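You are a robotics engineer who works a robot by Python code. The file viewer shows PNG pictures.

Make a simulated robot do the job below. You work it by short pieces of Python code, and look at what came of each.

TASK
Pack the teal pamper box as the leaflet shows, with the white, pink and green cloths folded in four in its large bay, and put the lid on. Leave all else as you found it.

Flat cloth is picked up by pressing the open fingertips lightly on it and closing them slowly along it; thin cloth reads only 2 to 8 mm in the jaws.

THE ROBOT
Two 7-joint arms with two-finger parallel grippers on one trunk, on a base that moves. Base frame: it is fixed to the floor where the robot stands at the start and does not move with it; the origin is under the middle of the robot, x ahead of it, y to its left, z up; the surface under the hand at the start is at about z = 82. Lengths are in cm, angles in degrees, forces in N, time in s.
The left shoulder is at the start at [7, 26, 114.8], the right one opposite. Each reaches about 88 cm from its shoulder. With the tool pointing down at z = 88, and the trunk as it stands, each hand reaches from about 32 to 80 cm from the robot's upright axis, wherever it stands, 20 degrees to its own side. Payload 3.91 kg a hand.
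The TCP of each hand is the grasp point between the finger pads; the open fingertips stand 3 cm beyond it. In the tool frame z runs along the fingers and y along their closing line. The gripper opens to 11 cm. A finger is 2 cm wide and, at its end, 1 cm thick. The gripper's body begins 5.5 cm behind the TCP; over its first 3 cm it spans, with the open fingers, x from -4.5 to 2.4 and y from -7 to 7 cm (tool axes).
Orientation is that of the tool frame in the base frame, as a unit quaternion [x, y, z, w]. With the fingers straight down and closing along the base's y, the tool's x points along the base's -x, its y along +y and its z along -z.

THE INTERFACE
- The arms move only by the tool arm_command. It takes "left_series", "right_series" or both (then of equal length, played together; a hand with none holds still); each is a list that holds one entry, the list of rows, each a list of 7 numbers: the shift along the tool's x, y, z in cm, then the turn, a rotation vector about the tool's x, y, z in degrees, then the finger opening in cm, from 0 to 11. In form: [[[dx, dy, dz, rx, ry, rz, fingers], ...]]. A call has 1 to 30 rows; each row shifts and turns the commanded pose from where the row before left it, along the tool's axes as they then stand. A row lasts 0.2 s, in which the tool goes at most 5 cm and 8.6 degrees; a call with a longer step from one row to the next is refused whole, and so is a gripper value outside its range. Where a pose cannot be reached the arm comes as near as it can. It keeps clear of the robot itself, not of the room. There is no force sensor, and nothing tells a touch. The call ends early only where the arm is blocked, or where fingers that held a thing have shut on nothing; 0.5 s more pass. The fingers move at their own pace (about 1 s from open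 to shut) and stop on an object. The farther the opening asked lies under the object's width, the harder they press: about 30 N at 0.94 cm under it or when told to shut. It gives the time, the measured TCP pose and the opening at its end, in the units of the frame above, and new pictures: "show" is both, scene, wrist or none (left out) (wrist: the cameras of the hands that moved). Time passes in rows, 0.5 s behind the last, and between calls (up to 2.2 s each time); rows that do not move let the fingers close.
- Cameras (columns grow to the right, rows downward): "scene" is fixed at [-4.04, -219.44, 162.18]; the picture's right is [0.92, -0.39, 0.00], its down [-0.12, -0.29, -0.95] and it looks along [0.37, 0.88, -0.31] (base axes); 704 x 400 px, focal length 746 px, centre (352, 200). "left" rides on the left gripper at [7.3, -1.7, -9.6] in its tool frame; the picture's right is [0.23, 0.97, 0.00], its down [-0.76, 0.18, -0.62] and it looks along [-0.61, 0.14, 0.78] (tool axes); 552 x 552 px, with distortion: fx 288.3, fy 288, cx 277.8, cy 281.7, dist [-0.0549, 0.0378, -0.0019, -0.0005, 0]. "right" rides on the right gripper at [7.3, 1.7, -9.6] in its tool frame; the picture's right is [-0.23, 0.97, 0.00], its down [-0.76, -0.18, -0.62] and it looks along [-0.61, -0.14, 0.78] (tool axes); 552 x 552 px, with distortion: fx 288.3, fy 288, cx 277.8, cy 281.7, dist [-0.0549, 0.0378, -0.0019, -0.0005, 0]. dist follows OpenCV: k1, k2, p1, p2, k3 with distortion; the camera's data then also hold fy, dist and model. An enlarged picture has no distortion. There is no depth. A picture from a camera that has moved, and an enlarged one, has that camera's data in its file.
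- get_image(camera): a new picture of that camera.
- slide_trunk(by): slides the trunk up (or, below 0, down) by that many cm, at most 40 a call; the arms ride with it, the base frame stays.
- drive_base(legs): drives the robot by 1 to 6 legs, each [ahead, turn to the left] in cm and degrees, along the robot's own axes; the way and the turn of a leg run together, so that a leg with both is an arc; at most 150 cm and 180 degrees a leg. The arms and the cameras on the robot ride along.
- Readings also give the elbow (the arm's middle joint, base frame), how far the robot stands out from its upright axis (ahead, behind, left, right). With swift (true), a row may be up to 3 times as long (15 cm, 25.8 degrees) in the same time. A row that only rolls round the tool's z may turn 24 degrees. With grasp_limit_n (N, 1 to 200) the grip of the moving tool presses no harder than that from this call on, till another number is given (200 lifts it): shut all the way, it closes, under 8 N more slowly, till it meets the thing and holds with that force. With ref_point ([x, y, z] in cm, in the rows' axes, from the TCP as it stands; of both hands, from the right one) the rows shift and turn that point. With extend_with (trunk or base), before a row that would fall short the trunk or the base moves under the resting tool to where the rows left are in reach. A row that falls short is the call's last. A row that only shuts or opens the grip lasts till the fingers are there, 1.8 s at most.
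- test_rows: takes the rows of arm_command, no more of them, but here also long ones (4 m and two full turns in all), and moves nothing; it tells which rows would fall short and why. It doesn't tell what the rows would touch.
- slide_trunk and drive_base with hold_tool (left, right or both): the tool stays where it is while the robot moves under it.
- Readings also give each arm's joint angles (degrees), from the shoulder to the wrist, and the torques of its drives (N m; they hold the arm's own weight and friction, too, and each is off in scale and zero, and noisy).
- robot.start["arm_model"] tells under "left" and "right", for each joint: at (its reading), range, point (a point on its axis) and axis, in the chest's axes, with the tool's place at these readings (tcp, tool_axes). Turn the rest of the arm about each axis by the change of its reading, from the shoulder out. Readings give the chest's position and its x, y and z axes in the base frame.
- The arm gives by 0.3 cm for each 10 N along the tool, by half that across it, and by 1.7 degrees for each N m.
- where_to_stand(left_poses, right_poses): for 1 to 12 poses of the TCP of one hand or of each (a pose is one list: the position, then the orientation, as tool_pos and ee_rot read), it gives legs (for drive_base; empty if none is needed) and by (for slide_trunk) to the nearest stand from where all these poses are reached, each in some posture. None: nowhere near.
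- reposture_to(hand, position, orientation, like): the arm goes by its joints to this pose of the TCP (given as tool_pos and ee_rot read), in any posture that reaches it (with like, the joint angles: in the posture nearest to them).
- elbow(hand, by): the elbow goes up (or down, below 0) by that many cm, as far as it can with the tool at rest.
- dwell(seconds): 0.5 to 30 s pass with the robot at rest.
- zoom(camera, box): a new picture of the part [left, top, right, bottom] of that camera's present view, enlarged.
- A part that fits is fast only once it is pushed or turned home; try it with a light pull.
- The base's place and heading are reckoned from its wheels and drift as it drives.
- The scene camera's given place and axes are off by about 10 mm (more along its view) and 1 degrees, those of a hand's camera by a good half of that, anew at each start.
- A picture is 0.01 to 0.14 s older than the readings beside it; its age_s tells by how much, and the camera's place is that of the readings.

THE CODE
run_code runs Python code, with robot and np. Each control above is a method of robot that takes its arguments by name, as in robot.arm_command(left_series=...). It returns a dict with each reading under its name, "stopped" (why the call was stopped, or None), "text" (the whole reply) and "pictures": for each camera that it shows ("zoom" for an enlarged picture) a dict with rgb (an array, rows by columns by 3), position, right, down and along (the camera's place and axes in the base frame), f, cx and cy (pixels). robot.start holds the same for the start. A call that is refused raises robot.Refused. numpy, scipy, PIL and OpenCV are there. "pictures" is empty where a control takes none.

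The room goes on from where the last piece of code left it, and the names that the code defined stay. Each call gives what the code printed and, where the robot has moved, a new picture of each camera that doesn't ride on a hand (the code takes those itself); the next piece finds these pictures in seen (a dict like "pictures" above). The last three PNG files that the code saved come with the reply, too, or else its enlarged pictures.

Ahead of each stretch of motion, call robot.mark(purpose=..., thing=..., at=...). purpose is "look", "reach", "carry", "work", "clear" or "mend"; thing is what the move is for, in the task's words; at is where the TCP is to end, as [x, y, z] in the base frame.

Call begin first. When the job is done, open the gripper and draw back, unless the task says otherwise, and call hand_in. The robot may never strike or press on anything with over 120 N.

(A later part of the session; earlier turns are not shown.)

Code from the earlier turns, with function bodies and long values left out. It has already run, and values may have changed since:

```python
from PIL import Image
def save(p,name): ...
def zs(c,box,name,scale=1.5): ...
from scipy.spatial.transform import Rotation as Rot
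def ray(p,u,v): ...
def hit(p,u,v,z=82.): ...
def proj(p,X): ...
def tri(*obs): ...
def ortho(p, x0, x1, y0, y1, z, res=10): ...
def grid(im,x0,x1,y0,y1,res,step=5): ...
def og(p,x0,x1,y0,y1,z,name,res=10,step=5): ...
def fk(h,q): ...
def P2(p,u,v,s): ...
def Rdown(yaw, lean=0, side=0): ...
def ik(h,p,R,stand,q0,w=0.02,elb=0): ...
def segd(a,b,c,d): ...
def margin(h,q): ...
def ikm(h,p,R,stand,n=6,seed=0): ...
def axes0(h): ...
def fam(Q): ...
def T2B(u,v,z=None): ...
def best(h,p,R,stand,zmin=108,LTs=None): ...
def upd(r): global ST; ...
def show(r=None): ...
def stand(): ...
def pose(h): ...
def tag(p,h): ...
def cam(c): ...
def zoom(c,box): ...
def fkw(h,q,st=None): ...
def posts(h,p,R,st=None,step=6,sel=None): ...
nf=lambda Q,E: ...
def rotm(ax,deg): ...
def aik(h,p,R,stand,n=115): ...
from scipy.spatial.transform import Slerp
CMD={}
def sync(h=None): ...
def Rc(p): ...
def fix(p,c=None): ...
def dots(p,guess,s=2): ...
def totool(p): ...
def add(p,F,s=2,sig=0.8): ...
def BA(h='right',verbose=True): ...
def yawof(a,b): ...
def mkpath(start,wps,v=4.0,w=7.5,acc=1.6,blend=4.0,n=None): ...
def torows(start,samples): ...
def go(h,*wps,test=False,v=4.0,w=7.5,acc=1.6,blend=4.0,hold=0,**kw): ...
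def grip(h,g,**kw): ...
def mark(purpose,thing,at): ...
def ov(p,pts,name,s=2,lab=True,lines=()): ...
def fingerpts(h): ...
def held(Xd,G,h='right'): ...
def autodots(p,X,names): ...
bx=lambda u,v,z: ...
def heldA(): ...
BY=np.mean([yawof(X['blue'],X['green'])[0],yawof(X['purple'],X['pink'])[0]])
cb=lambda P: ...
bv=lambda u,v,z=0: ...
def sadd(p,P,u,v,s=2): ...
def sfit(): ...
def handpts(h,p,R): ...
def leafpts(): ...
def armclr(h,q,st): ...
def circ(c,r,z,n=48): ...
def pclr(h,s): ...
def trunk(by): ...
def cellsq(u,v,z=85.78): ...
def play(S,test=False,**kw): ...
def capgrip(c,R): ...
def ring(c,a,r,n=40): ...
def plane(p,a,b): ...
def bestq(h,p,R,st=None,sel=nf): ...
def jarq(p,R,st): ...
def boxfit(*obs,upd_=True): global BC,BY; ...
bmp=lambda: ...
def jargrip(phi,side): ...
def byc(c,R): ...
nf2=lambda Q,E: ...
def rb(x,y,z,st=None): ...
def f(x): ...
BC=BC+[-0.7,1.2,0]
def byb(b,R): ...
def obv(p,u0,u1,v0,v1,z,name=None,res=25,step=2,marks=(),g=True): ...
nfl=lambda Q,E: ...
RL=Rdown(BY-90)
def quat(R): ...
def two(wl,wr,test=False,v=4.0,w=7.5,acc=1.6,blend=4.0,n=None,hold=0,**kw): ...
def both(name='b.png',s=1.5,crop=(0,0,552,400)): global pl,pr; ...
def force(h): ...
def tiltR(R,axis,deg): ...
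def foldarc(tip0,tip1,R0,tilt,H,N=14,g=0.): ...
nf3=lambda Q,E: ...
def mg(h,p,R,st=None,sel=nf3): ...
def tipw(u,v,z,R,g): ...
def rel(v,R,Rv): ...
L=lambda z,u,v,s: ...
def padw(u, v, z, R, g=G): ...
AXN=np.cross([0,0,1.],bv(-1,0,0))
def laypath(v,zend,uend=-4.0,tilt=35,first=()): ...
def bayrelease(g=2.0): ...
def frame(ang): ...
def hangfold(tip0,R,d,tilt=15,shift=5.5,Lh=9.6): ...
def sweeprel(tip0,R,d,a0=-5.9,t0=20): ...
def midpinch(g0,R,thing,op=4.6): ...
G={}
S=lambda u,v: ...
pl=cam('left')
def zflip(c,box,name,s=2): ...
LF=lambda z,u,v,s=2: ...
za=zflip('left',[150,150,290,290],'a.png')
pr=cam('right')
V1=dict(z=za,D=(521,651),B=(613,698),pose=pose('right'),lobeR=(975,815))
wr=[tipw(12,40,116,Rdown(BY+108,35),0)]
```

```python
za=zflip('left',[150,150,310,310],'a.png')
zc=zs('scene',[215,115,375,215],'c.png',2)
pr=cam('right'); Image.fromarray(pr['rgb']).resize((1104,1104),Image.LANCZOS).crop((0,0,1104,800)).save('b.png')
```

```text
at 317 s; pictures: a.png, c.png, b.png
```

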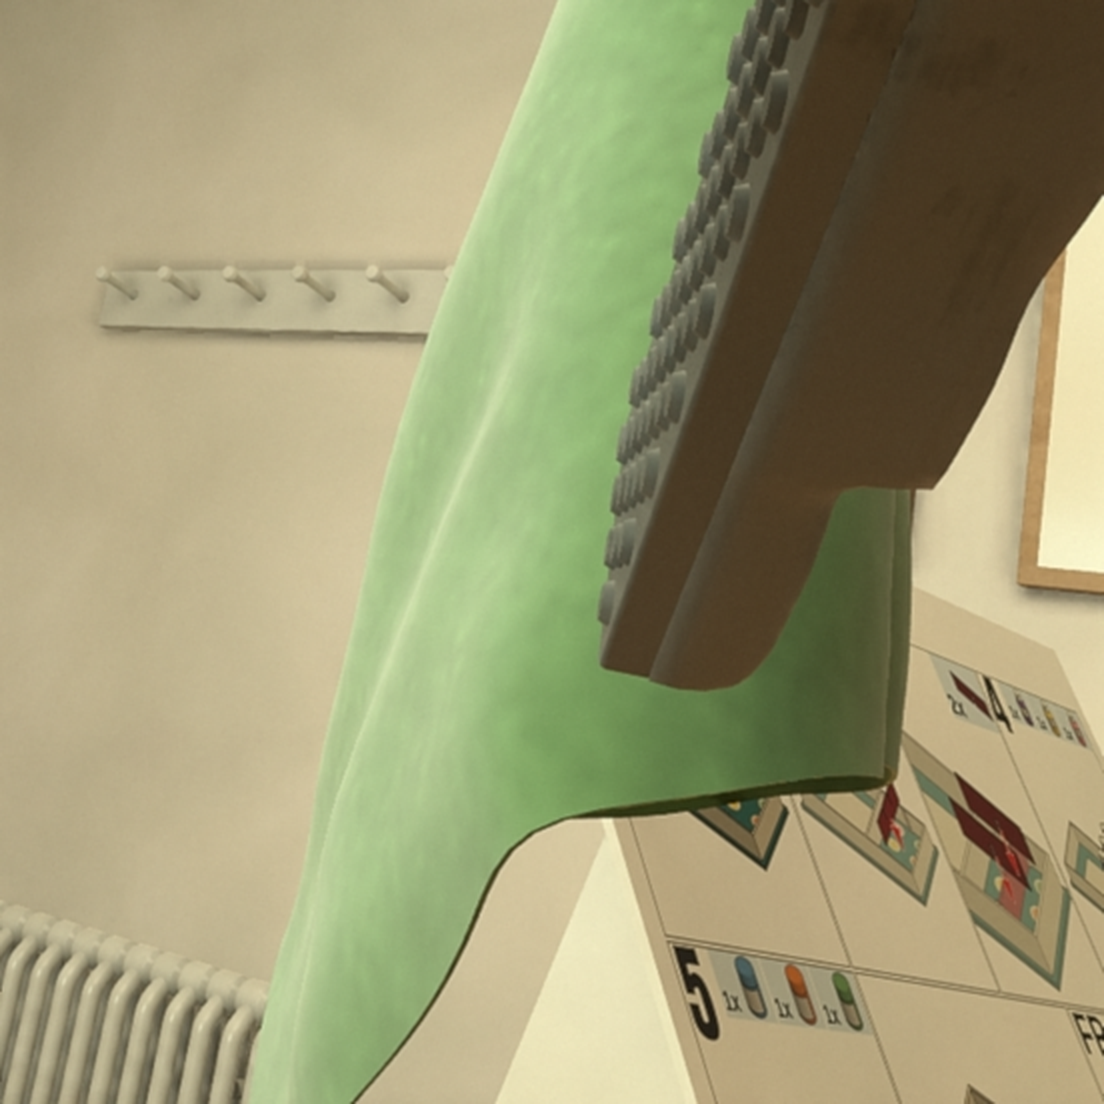

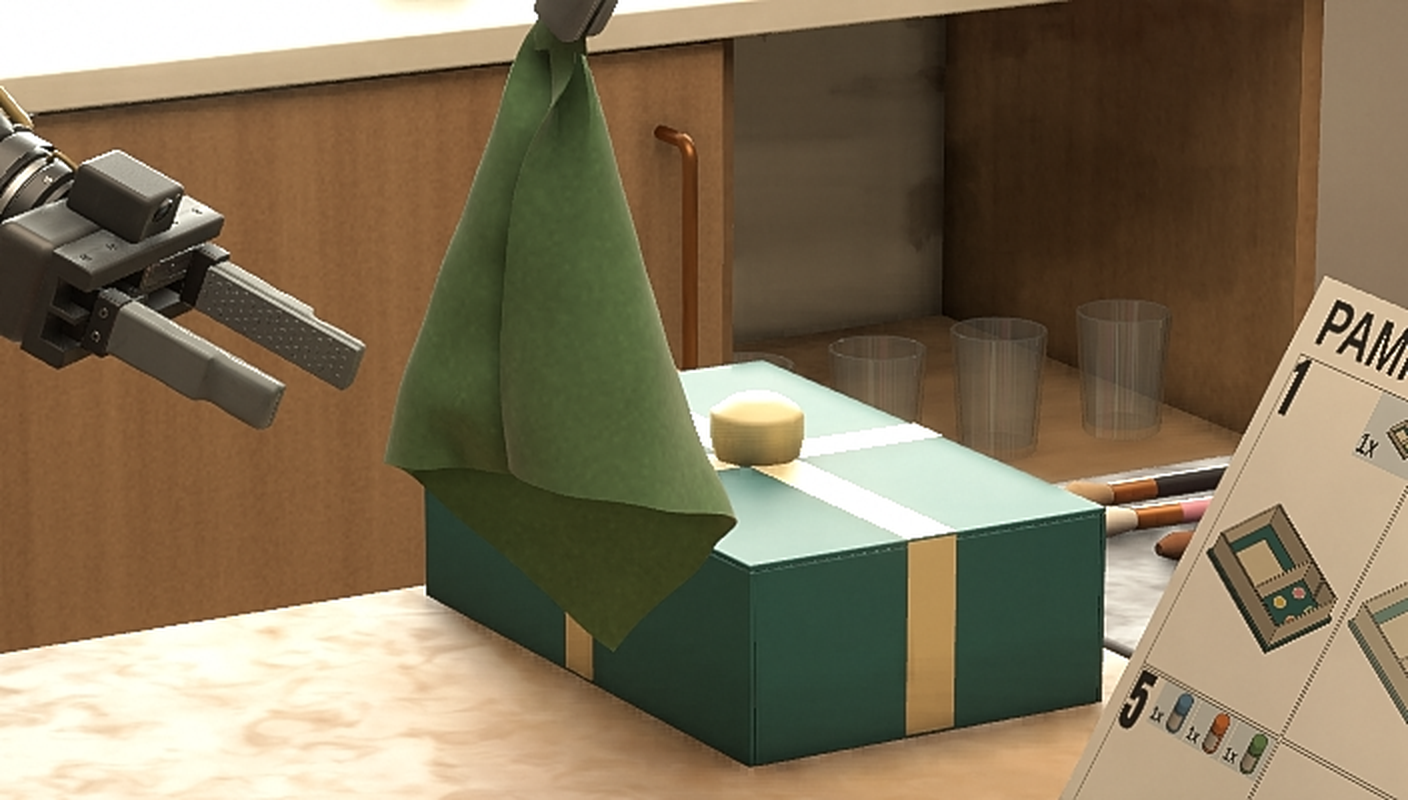

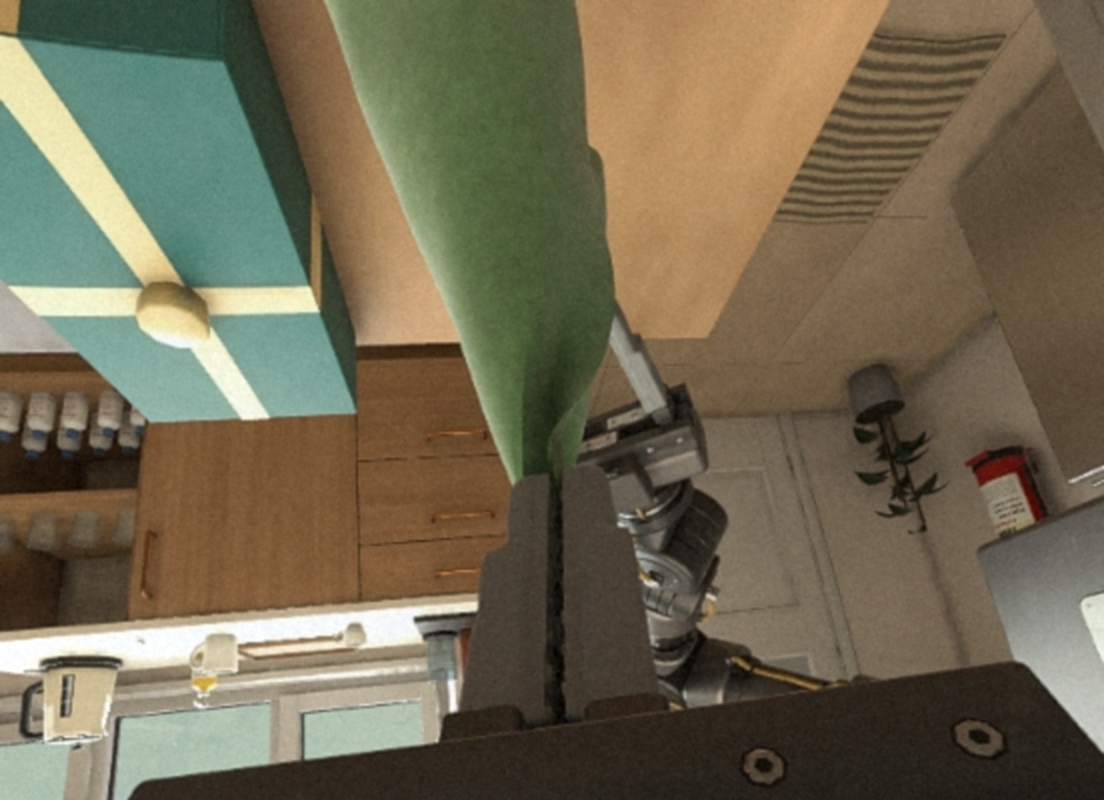

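```python
def moved(p,pose0,pose1):
    q=dict(p); R=pose1[1]@pose0[1].T
    q['position']=pose1[0]+R@(p['position']-pose0[0])
    for k in ('right','down','along'): q[k]=R@p[k]
    return q
off=np.array([-25.5,-5.0])
def V1o(uv):
    p,u,v=LF(V1['z'],*uv); return (moved(p,V1['pose'],pose('right')),u,v)
X,e=tri(V1o(V1['D']),S(510,470)); print('D v1+scene',cb(X).round(2),e); G['D']=X
X,e=tri(V1o(V1['D']),LF(za,895,778)); print('D v1+left',cb(X).round(2),e)
X,e=tri(S(510,470),LF(za,895,778)); print('D scene+left',cb(X).round(2),e)
X,e=tri(V1o(V1['lobeR']),S(735,520)); print('lobeR',cb(X).round(2),e)
X,e=tri(V1o((0,608)),S(420,472)); print('B flap',cb(X).round(2),e)
for a,b in (((620,668),(545,488)),((720,690),(590,500)),((850,740),(680,512)),((240,625),(455,470)),((430,665),(500,470))):
    # closest point on the scene's lower edge for each left-view edge point
    best=None
    edge=[(510,470),(525,482),(545,490),(590,500),(640,508),(690,513),(735,520)] if a[0]>600 else [(386,460),(400,468),(420,472),(455,470),(500,470),(510,471)]
    E=np.array(edge,float)
    for t in np.linspace(0,len(E)-1,80):
        uv=[np.interp(t,range(len(E)),E[:,k]) for k in (0,1)]; X,e=tri(V1o(a),S(*uv))
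        if best is None or e[0]<best[1][0]: best=(X,e,np.round(uv))
    print(a,cb(best[0]).round(2),best[1],best[2])
print(cb(LF(za,1,1)[0]['position']))
```

```text
D v1+scene [ 9.38 40.74 98.12] [0.02, 0.02]
D v1+left [ 8.48 40.61 98.02] [0.01, 0.01]
D scene+left [ 8.84 39.84 98.24] [0.19, 0.19]
lobeR [16.38 35.39 97.07] [0.64, 0.64]
B flap [ 8.25 46.29 97.12] [0.26, 0.26]
(620, 668) [ 9.22 39.63 98.1 ] [0.01, 0.01] [520. 478.]
(720, 690) [ 9.17 38.58 98.08] [0.0, 0.0] [532. 485.]
(850, 740) [ 9.99 37.23 97.89] [0.0, 0.0] [568. 495.]
(240, 625) [ 7.67 43.47 97.67] [0.0, 0.0] [439. 471.]
(430, 665) [ 9.87 41.78 97.78] [0.0, 0.0] [508. 471.]
[-1.28 65.18 96.36]
at 317 s; pictures: none, as the robot has not moved
```

```python
RD=Rdown(BY-45,72)
dn=lambda d,n,z,g,R=None:tipw(.7071*(d+n),.7071*(n-d),z,RD if R is None else R,g)
pre=dn(-27.5,34.2,101.2,3.2); fin=dn(-20.5,34.2,99.2,3.2)
wl=[dn(-32,35,101.3,3.4,Rdown(BY-49,71)),pre]
print(cb(CMD['left'][0]),[cb(w[0]).round(1) for w in wl])
s=mkpath(CMD['left'],wl,2.5,6,1,3); play({'left':s+[fin]},True)
mark('reach','green cloth',fin[0])
play({'left':s})
za=zflip('left',[190,130,370,310],'a.png')
zc=zs('scene',[215,115,375,215],'c.png',2)
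```

```text
[ 6.5 57.  99.5] [array([  0.3,  49.5, 102.3]), array([  2.7,  45.6, 102.1])]
10 every row is in reach
left rows 9 at [ 50.33   4.54 102.21] err [0.14 0.15 0.08] rot [-0.08 -0.1   0.29] gap 3.41 q [40.4, 23.9, -89.0, 128.4, 29.9, -54.6, 29.4] trunk 129.14
["left joints allow a turn about the tool's z of: [200.0, -140.0]"]
at 319 s; pictures: scene, a.png, c.png
```

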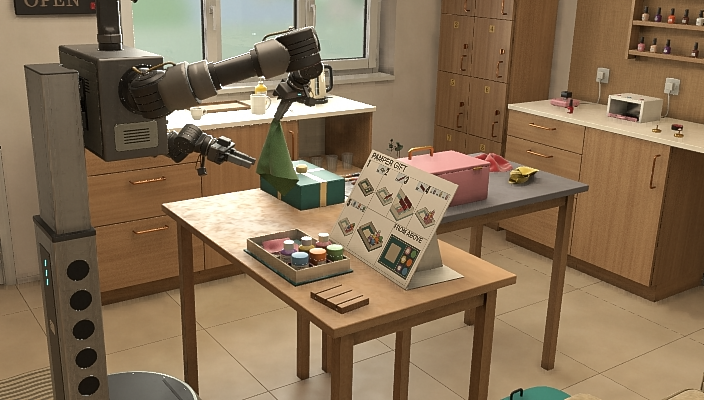

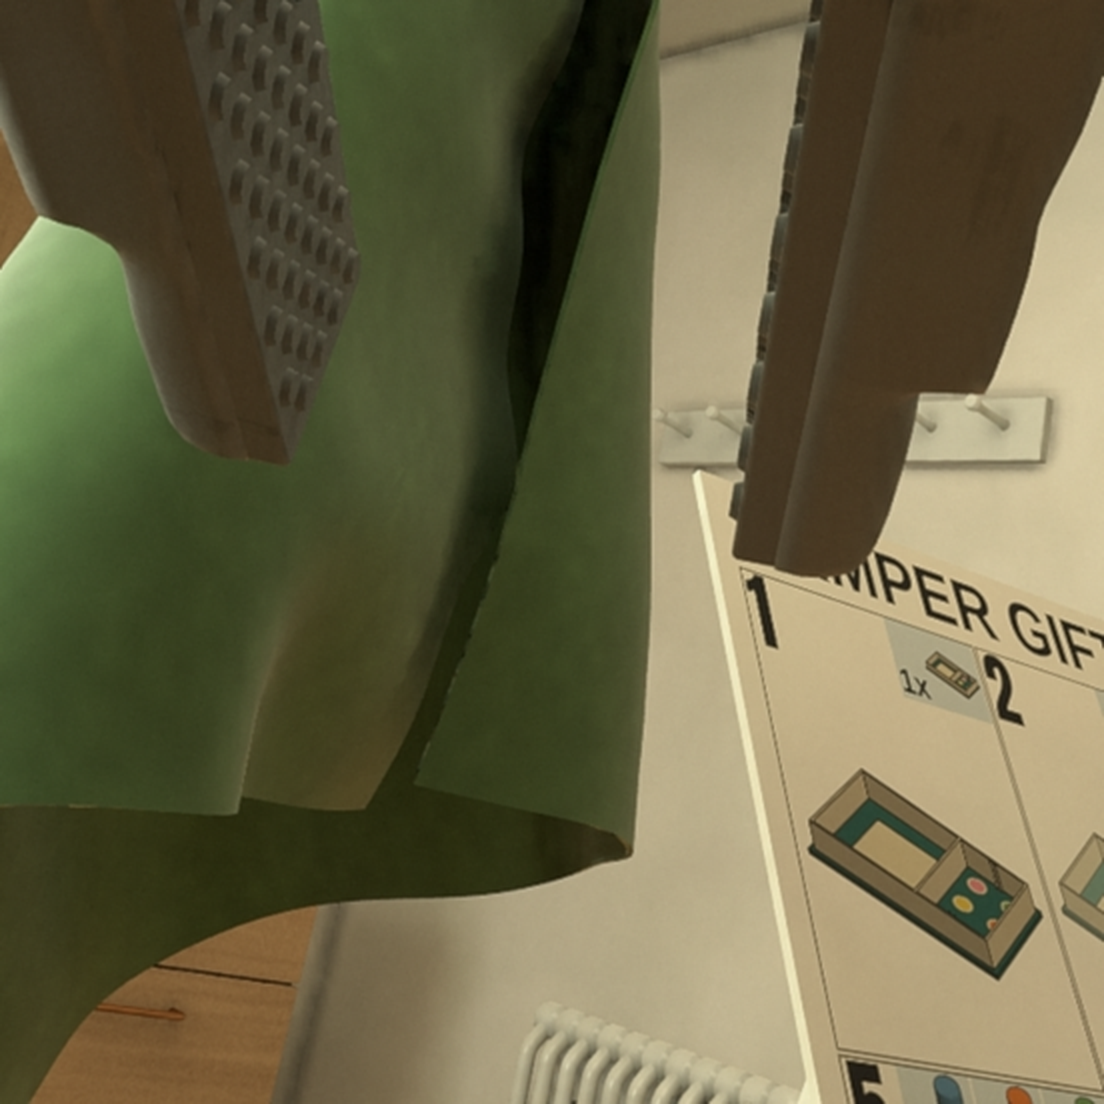

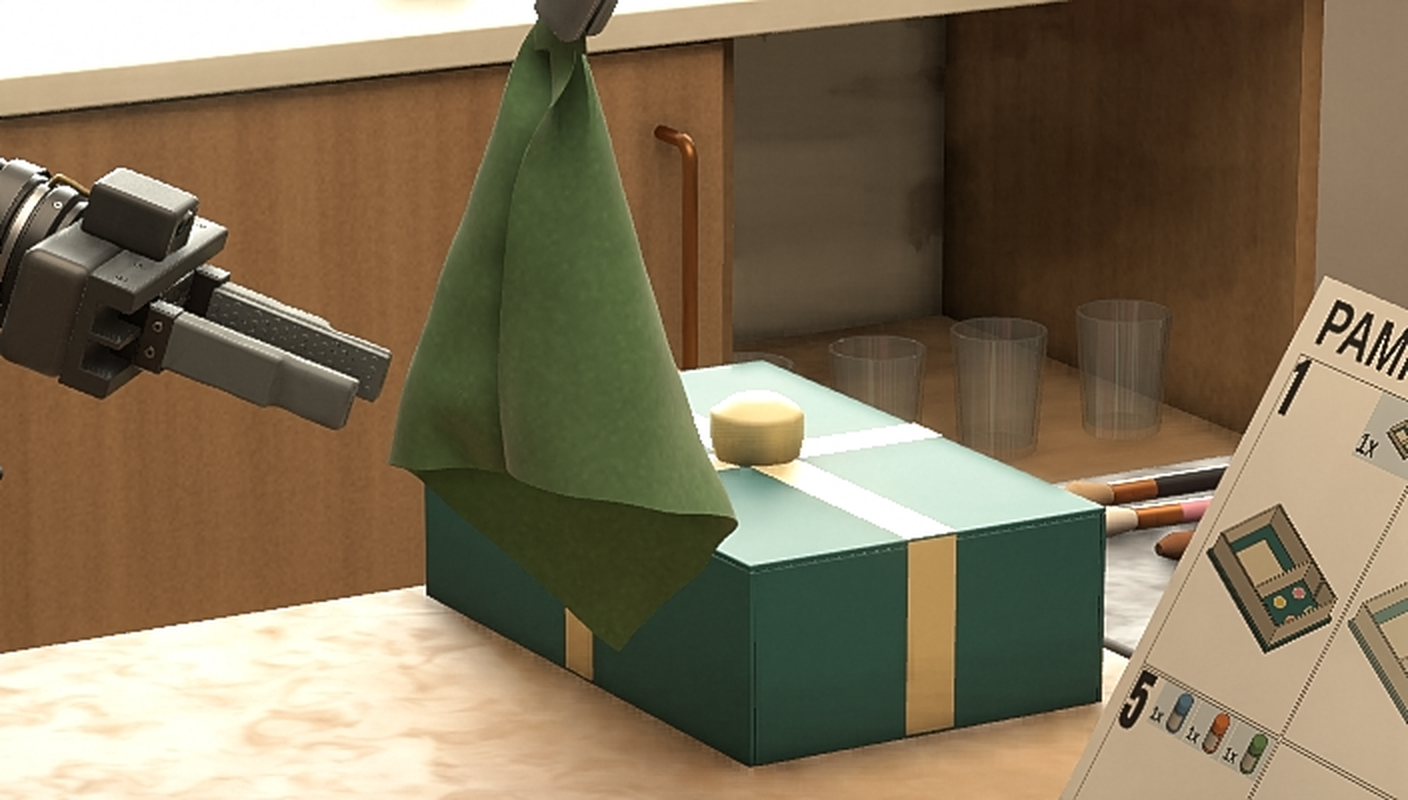

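```python
def DN(X):
    c=cb(X); return np.array([.7071*(c[0]-c[1]),.7071*(c[0]+c[1]),c[2]]).round(2)
for nm,o1,o2 in (('D v1',V1o(V1['D']),LF(za,416,783)),('D sc',S(509,470),LF(za,416,783)),('B v1',V1o(V1['B']),LF(za,365,808)),('kink',V1o((240,625)),LF(za,240,812)),('sil',V1o((850,740)),LF(za,632,845))):
    X,e=tri(o1,o2); print(nm,cb(X).round(2),DN(X),e)
```

```text
D v1 [ 9.39 40.72 98.23] [-22.15  35.43  98.23] [0.09, 0.09]
D sc [ 9.33 40.72 98.24] [-22.2   35.39  98.24] [0.09, 0.09]
B v1 [11.38 39.86 97.95] [-20.14  36.23  97.95] [0.01, 0.01]
kink [ 7.96 43.54 97.74] [-25.16  36.42  97.74] [0.01, 0.01]
sil [ 9.75 37.22 98.06] [-19.42  33.21  98.06] [0.15, 0.15]
at 319 s; pictures: none, as the robot has not moved
```

```python
wl=[dn(-25.2,33.6,100.5,3.4),dn(-23.2,34.25,99.9,3.4),dn(-20.4,34.2,99.3,3.4)]
mark('reach','green cloth',wl[-1][0])
go('left',*wl,v=1.0,acc=.6,blend=.7)
za=zflip('left',[190,130,370,310],'a.png')
zc=zs('scene',[215,115,375,215],'c.png',2)
```

```text
left rows 9 at [ 56.38   0.79 100.35] err [0.11 0.05 0.12] rot [ 0.1  -0.06  0.25] gap 3.41 q [45.4, 17.1, -88.3, 114.1, 20.0, -50.2, 42.1] trunk 129.19
["left joints allow a turn about the tool's z of: [250.0, -160.0]"]
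at 322 s; pictures: scene, a.png, c.png
```

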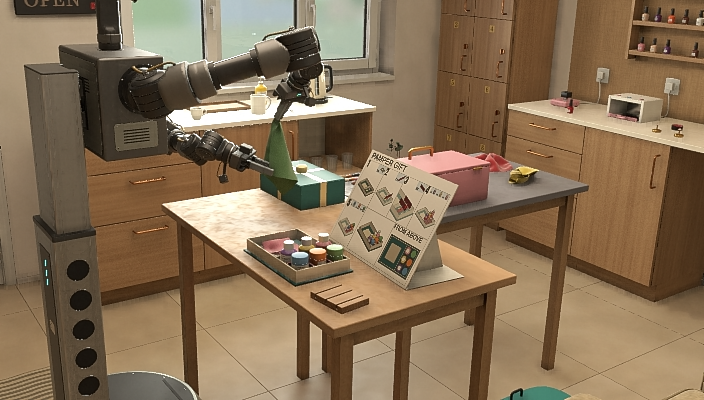

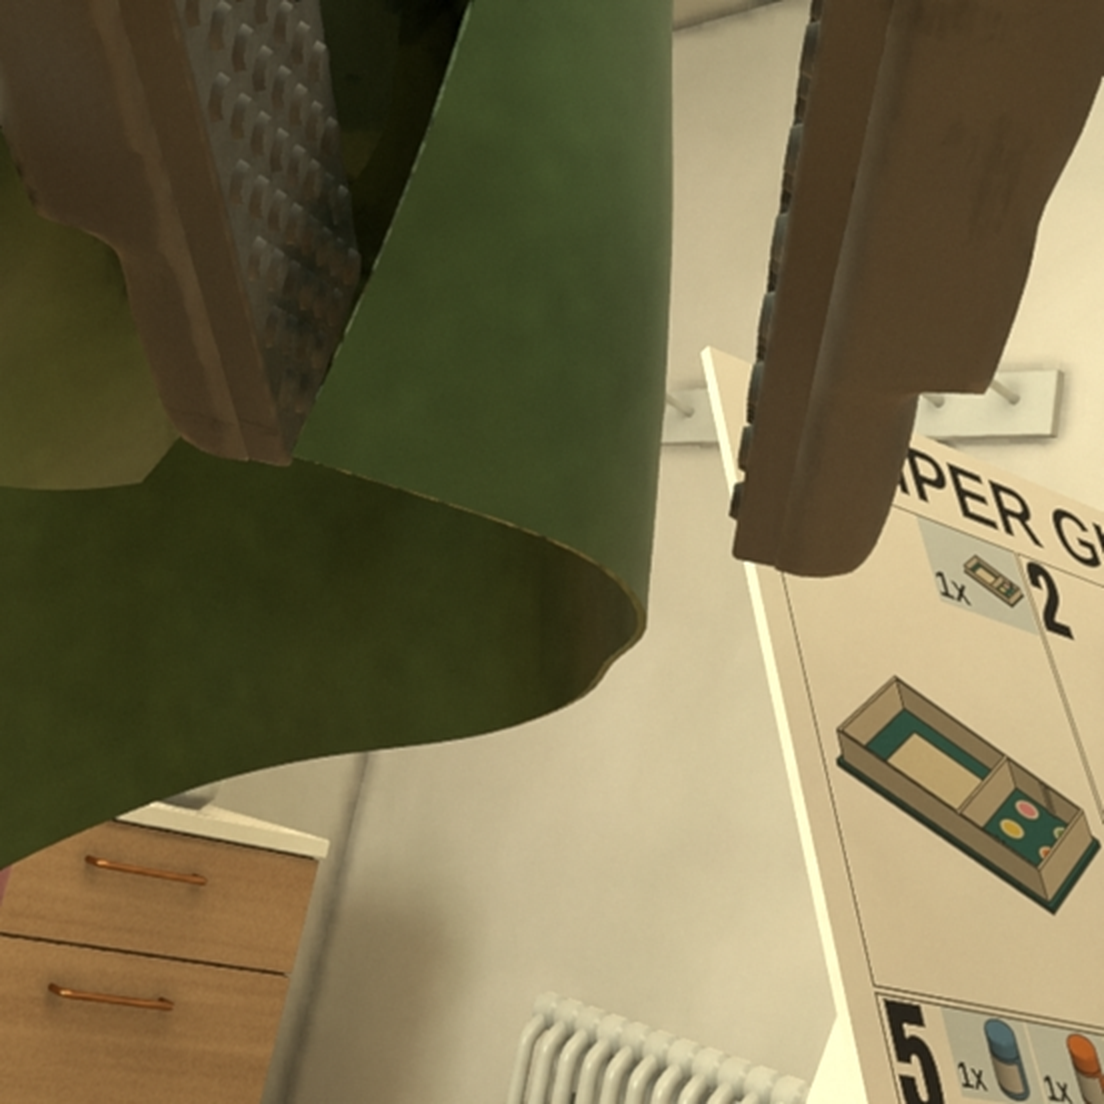

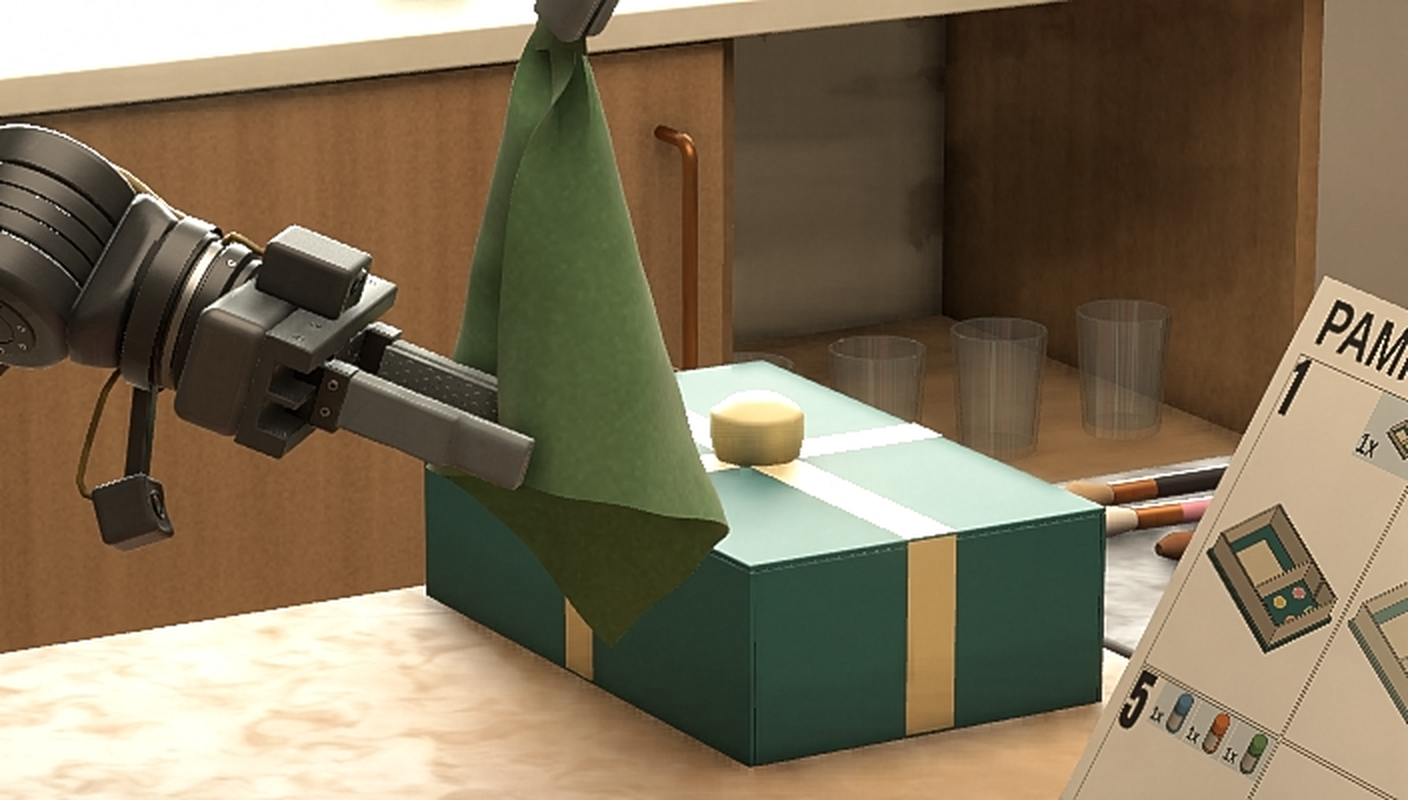

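```python
for nm,uv,z in (('D',(296,456),98.25),('e1',(450,503),98.15),('e2',(560,545),98.1),('sil',(645,620),98.05),('inner tip',(290,464),98.47),('outer tip',(735,555),98.47)):
    print(nm,DN(hit(*LF(za,*uv),z)))
p,R=pose('left'); print([DN(p+R@np.array([1,s*1.7,3])) for s in (1,-1)], DN(LF(za,0,0)[0]['position']))
print(DN(tri(S(499,410),LF(za,345,345))[0]),tri(S(499,410),LF(za,345,345))[1],DN(tri(S(501,300),LF(za,440,70))[0]),tri(S(501,300),LF(za,440,70))[1])
```

```text
D [-22.76  35.44  98.25]
e1 [-22.8   34.36  98.15]
e2 [-22.33  33.65  98.1 ]
sil [-19.58  33.13  98.05]
inner tip [-20.99  35.94  98.47]
outer tip [-21.08  32.5   98.47]
[array([-20.65,  36.01,  98.48]), array([-20.64,  32.61,  98.47])] [-34.04  32.45  96.41]
[-22.49  35.57  99.82] [0.71, 0.71] [-21.93  35.74 103.35] [1.72, 1.72]
at 322 s; pictures: none, as the robot has not moved
```

```python
sl=[dn(d_,n_,99.3,g,Rdown(BY+y,72)) for d_,n_,y,g in ((-20.45,34.2,-50,3.4),(-20.5,34.25,-57,3.0),(-20.6,34.3,-64,2.5),(-20.7,34.3,-70,1.9),(-20.8,34.3,-74,1.3),(-20.85,34.3,-75,.6),(-20.85,34.3,-75,0),(-20.85,34.3,-75,0))]
play({'left':list(sl)},True)
mark('work','green cloth',sl[-1][0])
play({'left':sl})
za=zflip('left',[190,130,370,310],'a.png')
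zc=zs('scene',[215,115,375,215],'c.png',2)
```

```text
8 every row is in reach
left rows 8 at [ 57.09   2.17 100.34] err [0.09 0.09 0.11] rot [-0.39 -0.05  0.32] gap 0.18 q [59.2, 24.9, -88.5, 104.8, -9.9, -10.6, 61.9] trunk 129.1
["left joints allow a turn about the tool's z of: [250.0, -120.0]"]
at 325 s; pictures: scene, a.png, c.png
```

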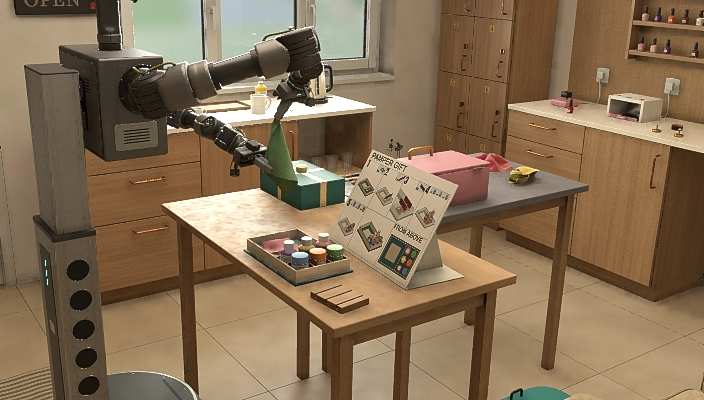

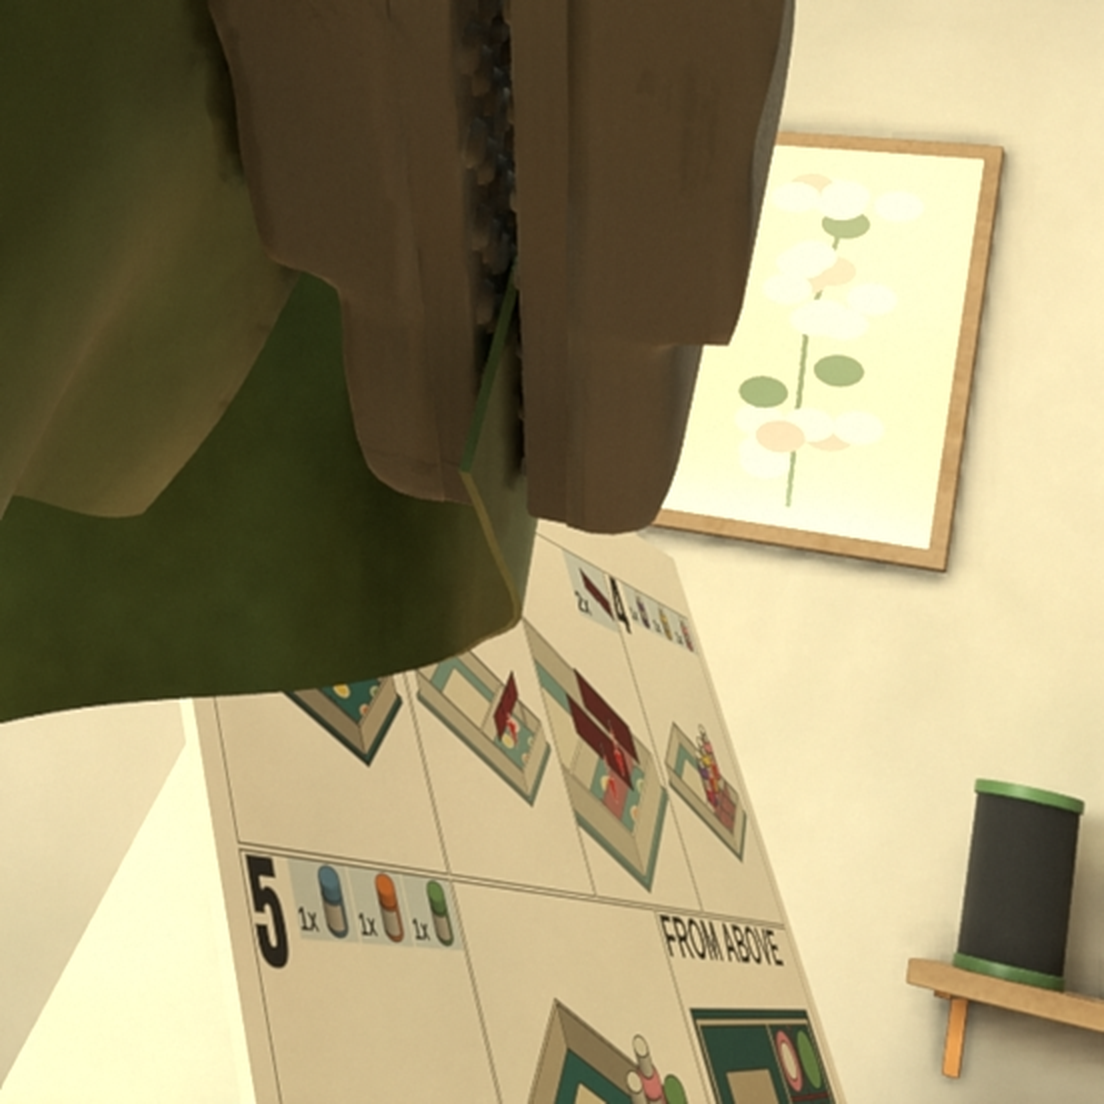

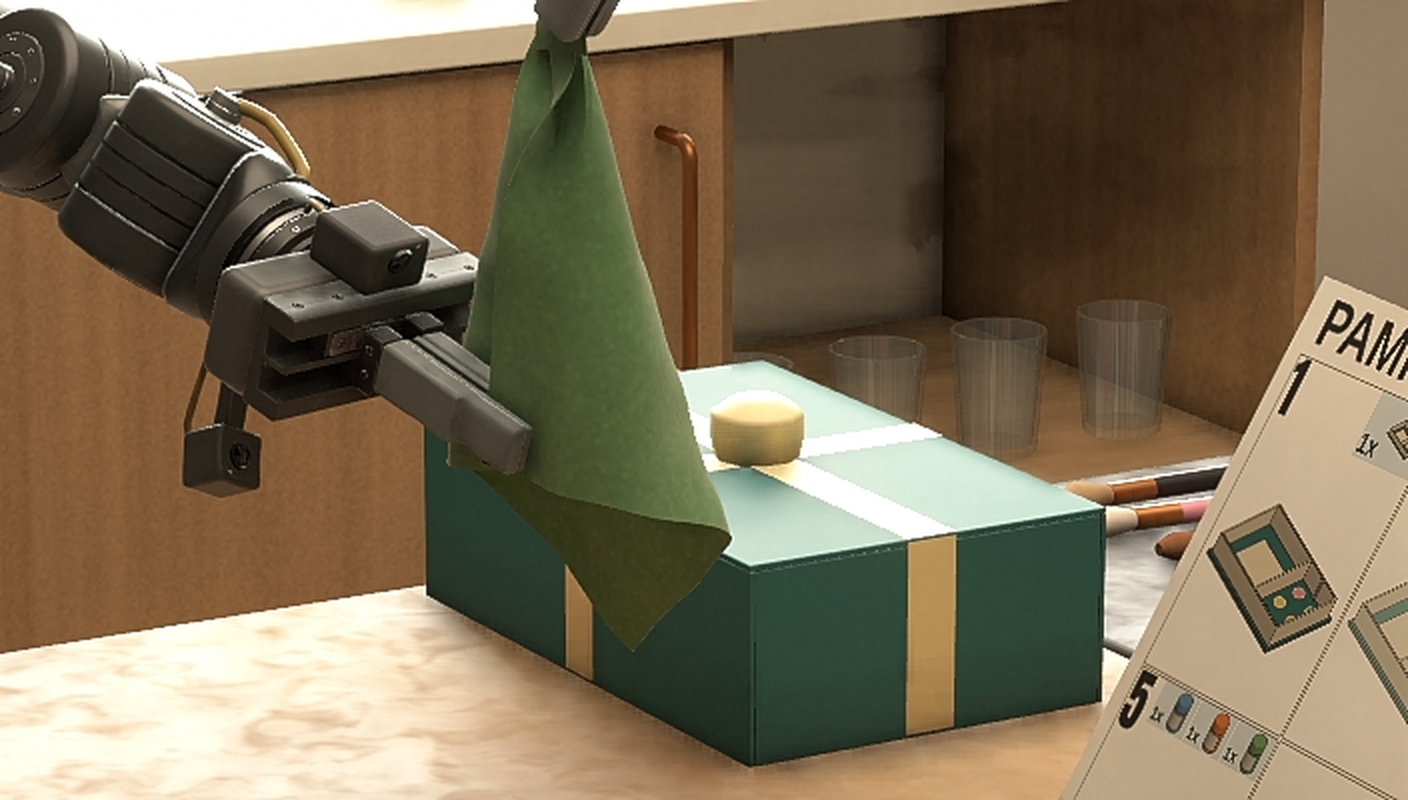

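```python
def tipof(h): p,R,g=CMD[h]; return cb(p+3*R[:,2])
tl0,tr0=tipof('left'),tipof('right'); print(tl0,tr0,np.linalg.norm(tl0-tr0))
RLe=tiltR(RL,AXN,15)
for y,l,sd in ((10,30,0),(20,25,0),(25,20,-15),(30,15,-15),(35,10,-15),(45,10,-10)):
    R=Rdown(BY+y,l,0); R=tiltR(R,bv(1,0,0),-sd)
    print(y,l,sd,cb(BC+R[:,2])[:2].round(2),[ (lambda b:(b[0],int(b[1][6])) if b else None)(bestq('right',*tipw(u,31.5,z,R,0)[:2],None,nf3)) for u,z in ((17,106),(5,97),(-8,83.5))])
print([mg('left',*tipw(u,48.3,z,RLe,0)[:2]) for u,z in ((17,106),(5,97),(-8,83.5))])
```

```text
[ 9.51 39.   99.3 ] [ 12.  40. 116.] 16.914328746487406
10 30 0 [0.49 0.09] [(6, 166), (4, -165), (5, 103)]
20 25 0 [0.4  0.14] [(20, 152), None, (0, 46)]
25 20 -15 [0.31 0.38] [(31, 138), (10, 143), (7, 106)]
30 15 -15 [0.22 0.37] [(31, 132), (1, 140), (8, 117)]
35 10 -15 [0.14 0.35] [(31, 127), (17, 134), None]
45 10 -10 [0.12 0.29] [(28, 117), (17, 127), (10, 120)]
[16, 14, 3]
at 325 s; pictures: none, as the robot has not moved
```

```python
st=stand()
def RG(y,l,sd): return tiltR(Rdown(BY+y,l),bv(1,0,0),sd)
for cz in (129,133,136,139):
    s_=(st[0],st[1],st[2],cz); print(cz)
    for y,l,sd in ((25,20,15),(35,12,15),(45,10,10)):
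        print('  R',y,l,sd,[ (lambda b:(b[0],int(b[1][6]),int(b[1][4])) if b else None)(bestq('right',*tipw(u,31.5,z,RG(y,l,sd),0)[:2],s_,nf3)) for u,z in ((19,106),(7,97),(-1,88),(-6,83.5))])
    for t in (15,8):
        print('  L',t,[mg('left',*tipw(u,48.3,z,tiltR(RL,AXN,t),0)[:2],s_) for u,z in ((19,106),(7,97),(-1,88),(-6,83.5))])
```

```text
129
  R 25 20 15 [(34, 136, -50), (14, 140, -66), (9, 129, -51), (9, 111, -9)]
  R 35 12 15 [(32, 125, -51), (19, 132, -48), (13, 126, -41), None]
  R 45 10 10 [(28, 114, -55), (22, 124, -56), (14, 123, -61), (12, 120, -56)]
  L 15 [16, 16, 11, 7]
  L 8 [14, 17, 14, 10]
133
  R 25 20 15 [(32, 132, -52), (18, 133, -61), (15, 116, -48), (16, 100, -27)]
  R 35 12 15 [(31, 123, -47), (23, 125, -55), (19, 115, -60), (18, 106, -50)]
  R 45 10 10 [(28, 114, -50), (25, 120, -56), (20, 114, -62), (19, 107, -59)]
  L 15 [16, 16, 12, 9]
  L 8 [14, 16, 14, 12]
136
  R 25 20 15 [(33, 129, -50), (21, 126, -62), (20, 106, -51), (21, 88, -33)]
  R 35 12 15 [(34, 120, -48), (26, 121, -54), (23, 108, -53), (24, 94, -57)]
  R 45 10 10 [(31, 111, -52), (27, 117, -51), (24, 107, -59), (24, 100, -50)]
  L 15 [16, 15, 12, 10]
  L 8 [15, 17, 15, 13]
139
  R 25 20 15 [(35, 126, -48), (24, 120, -54), (25, 92, -57), (27, 77, -35)]
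  R 35 12 15 [(35, 117, -49), (29, 117, -48), (28, 100, -54), (29, 85, -50)]
  R 45 10 10 [(31, 108, -53), (30, 114, -46), (28, 102, -50), (29, 88, -54)]
  L 15 [16, 15, 13, 12]
  L 8 [14, 17, 16, 14]
at 325 s; pictures: none, as the robot has not moved
```

```python
mark('work','green cloth',bx(17,31.5,109))
trunk(6)
tl0,tr0=tipof('left'),tipof('right'); m0=(tl0+tr0)/2; m1=np.array([17.5,39.9,107.0]); e0=(tl0-tr0); L0=np.linalg.norm(e0); e0/=L0; e1=np.array([0,1.,0])
RRg=RG(25,20,15); RLg=tiltR(RL,AXN,12)
slL=Slerp([0,1],Rot.from_matrix([CMD['left'][1],RLg])); slR=Slerp([0,1],Rot.from_matrix([CMD['right'][1],RRg]))
om=np.arccos(e0@e1); sl=[]; sr=[]; N=20
sm=lambda t:(lambda x:x*x*(3-2*x))(min(max(t,0),1))
for k in range(1,N+1):
    t=k/N; s=sm(t); e=(np.sin((1-s)*om)*e0+np.sin(s*om)*e1)/np.sin(om); Lk=L0-0.5*np.sin(np.pi*s)-0.3*s
    m=m0+(m1-m0)*sm(t)
    sl.append(tipw(*(m+e*Lk/2),slL(sm((t-.1)/.9)).as_matrix(),0)); sr.append(tipw(*(m-e*Lk/2),slR(sm(t/.9)).as_matrix(),0))
print(L0,pclr('right',sr))
play({'left':list(sl),'right':list(sr)},True)
```

```text
trunk [7.64, -2.83, 135.08] None [61.35, -0.43, 124.48] [57.09, 2.21, 106.28]
16.824855911804818 14.111340289039076
20 every row is in reach
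at 327 s; pictures: scene
```

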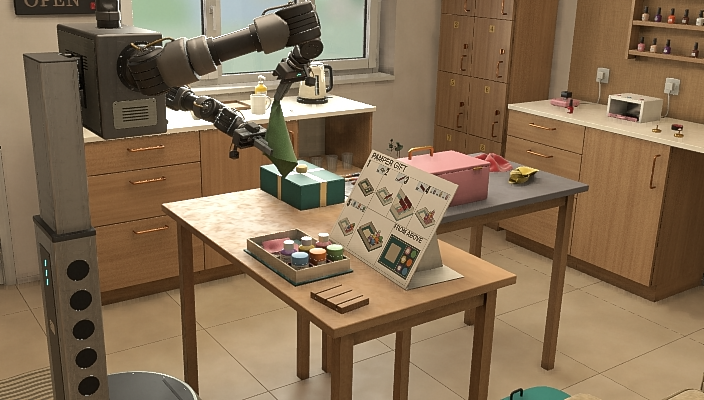

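```python
play({'left':list(sl),'right':list(sr)})
both()
zc=zs('scene',[225,130,385,230],'c.png',2)
```

```text
left rows 20 at [ 63.36  10.08 109.99] err [ 0.05 -0.18  0.06] rot [ 0.29  0.27 -0.02] gap 0.18 q [102.1, -6.1, -109.3, 76.9, -71.3, 4.5, 82.4] trunk 135.06
right rows 20 at [ 67.27  -6.79 109.7 ] err [-0.03  0.17  0.09] rot [0.16 0.12 0.  ] gap 0.2 q [95.9, 43.0, -104.1, 109.3, -50.5, -7.2, 133.1] trunk 135.06
["left joints allow a turn about the tool's z of: [270.0, -90.0]", "right joints allow a turn about the tool's z of: [40.0, -310.0]"]
at 333 s; pictures: scene, b.png, c.png
```

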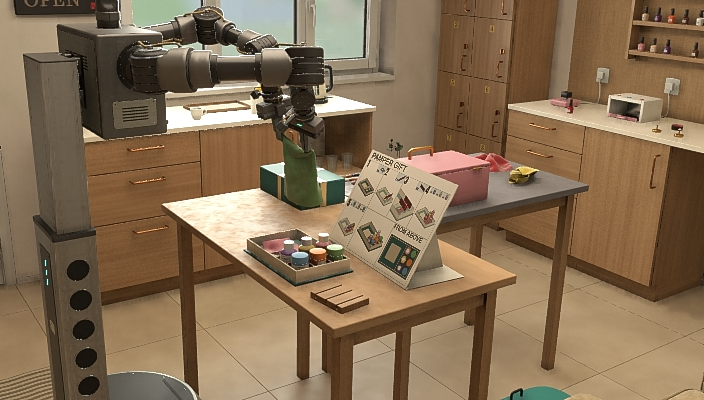

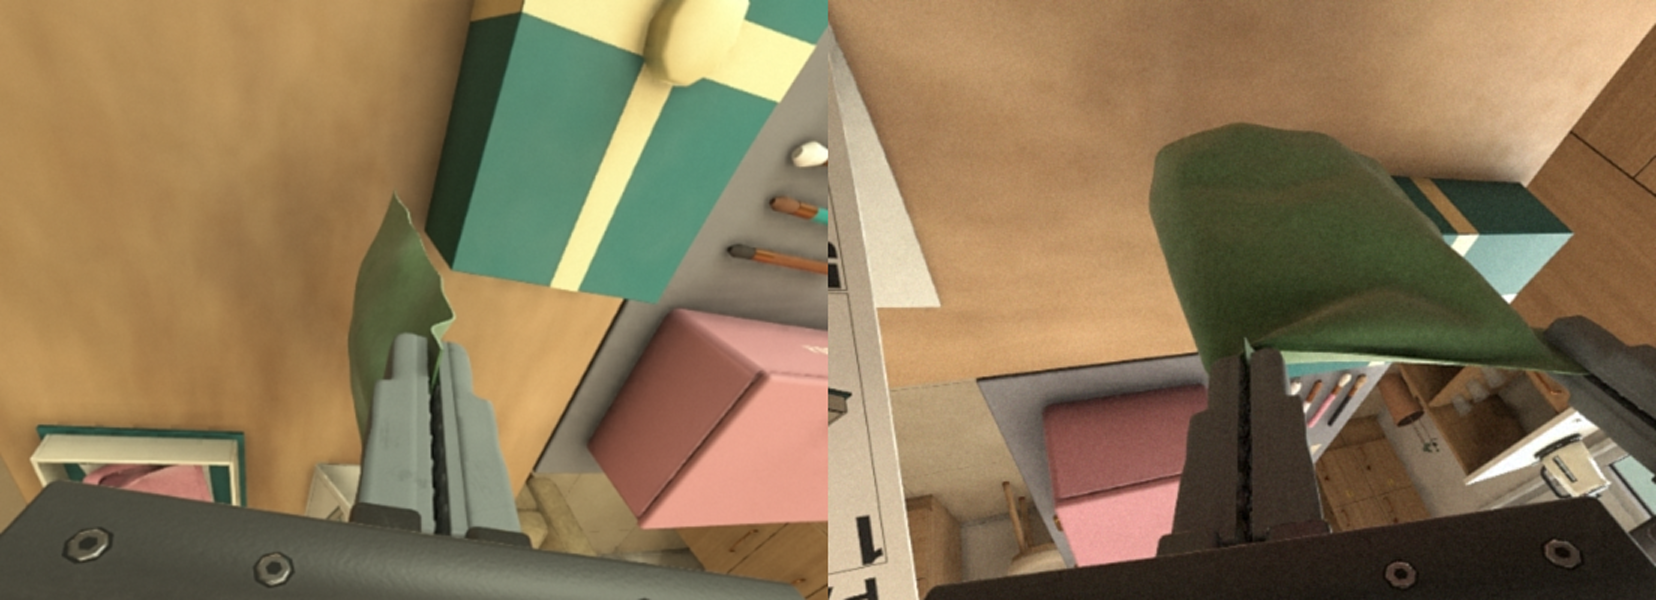

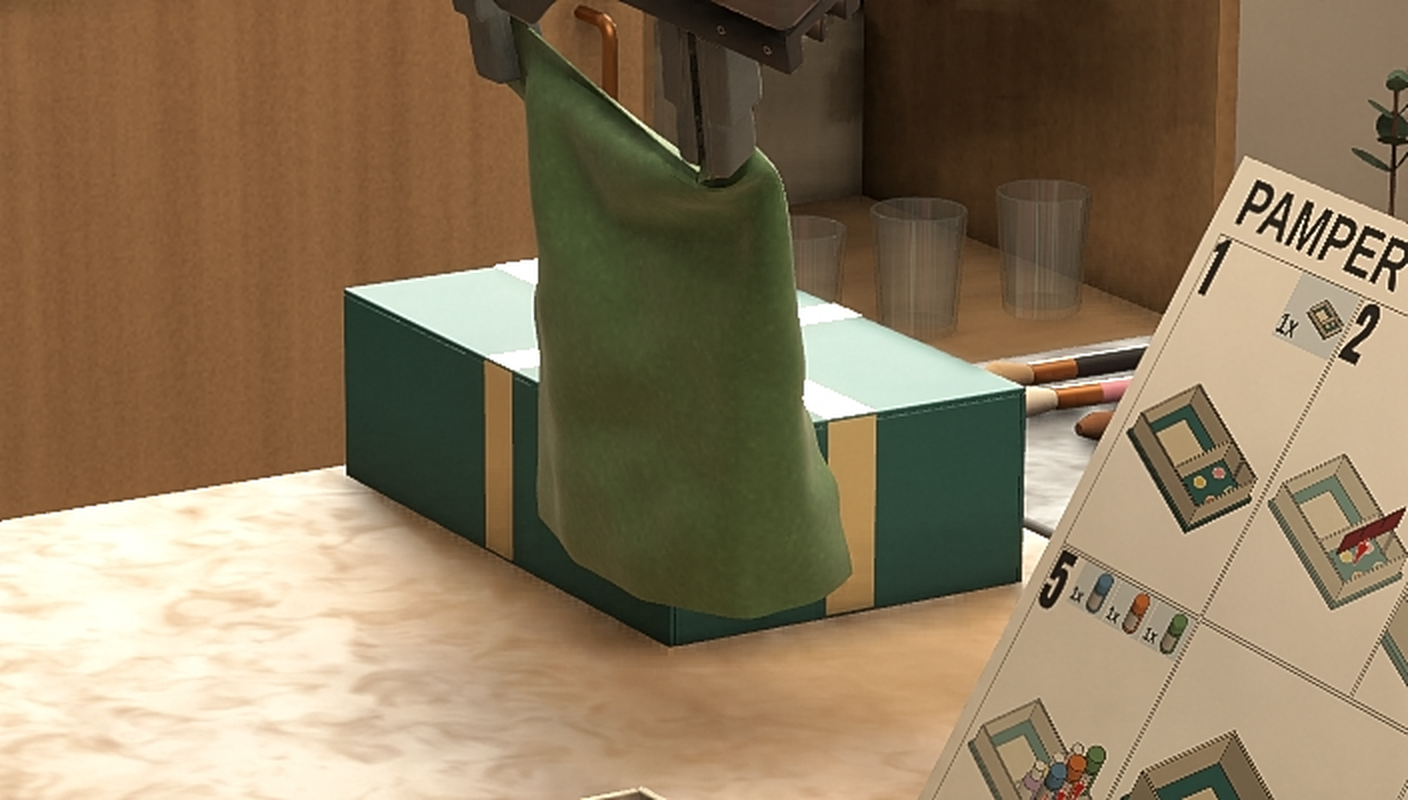

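```python
both()
zc=zs('scene',[225,130,385,230],'c.png',2)
za=zs('left',[200,110,340,250],'a.png',1.6)
```

```text
at 333 s; pictures: b.png, c.png, a.png
```

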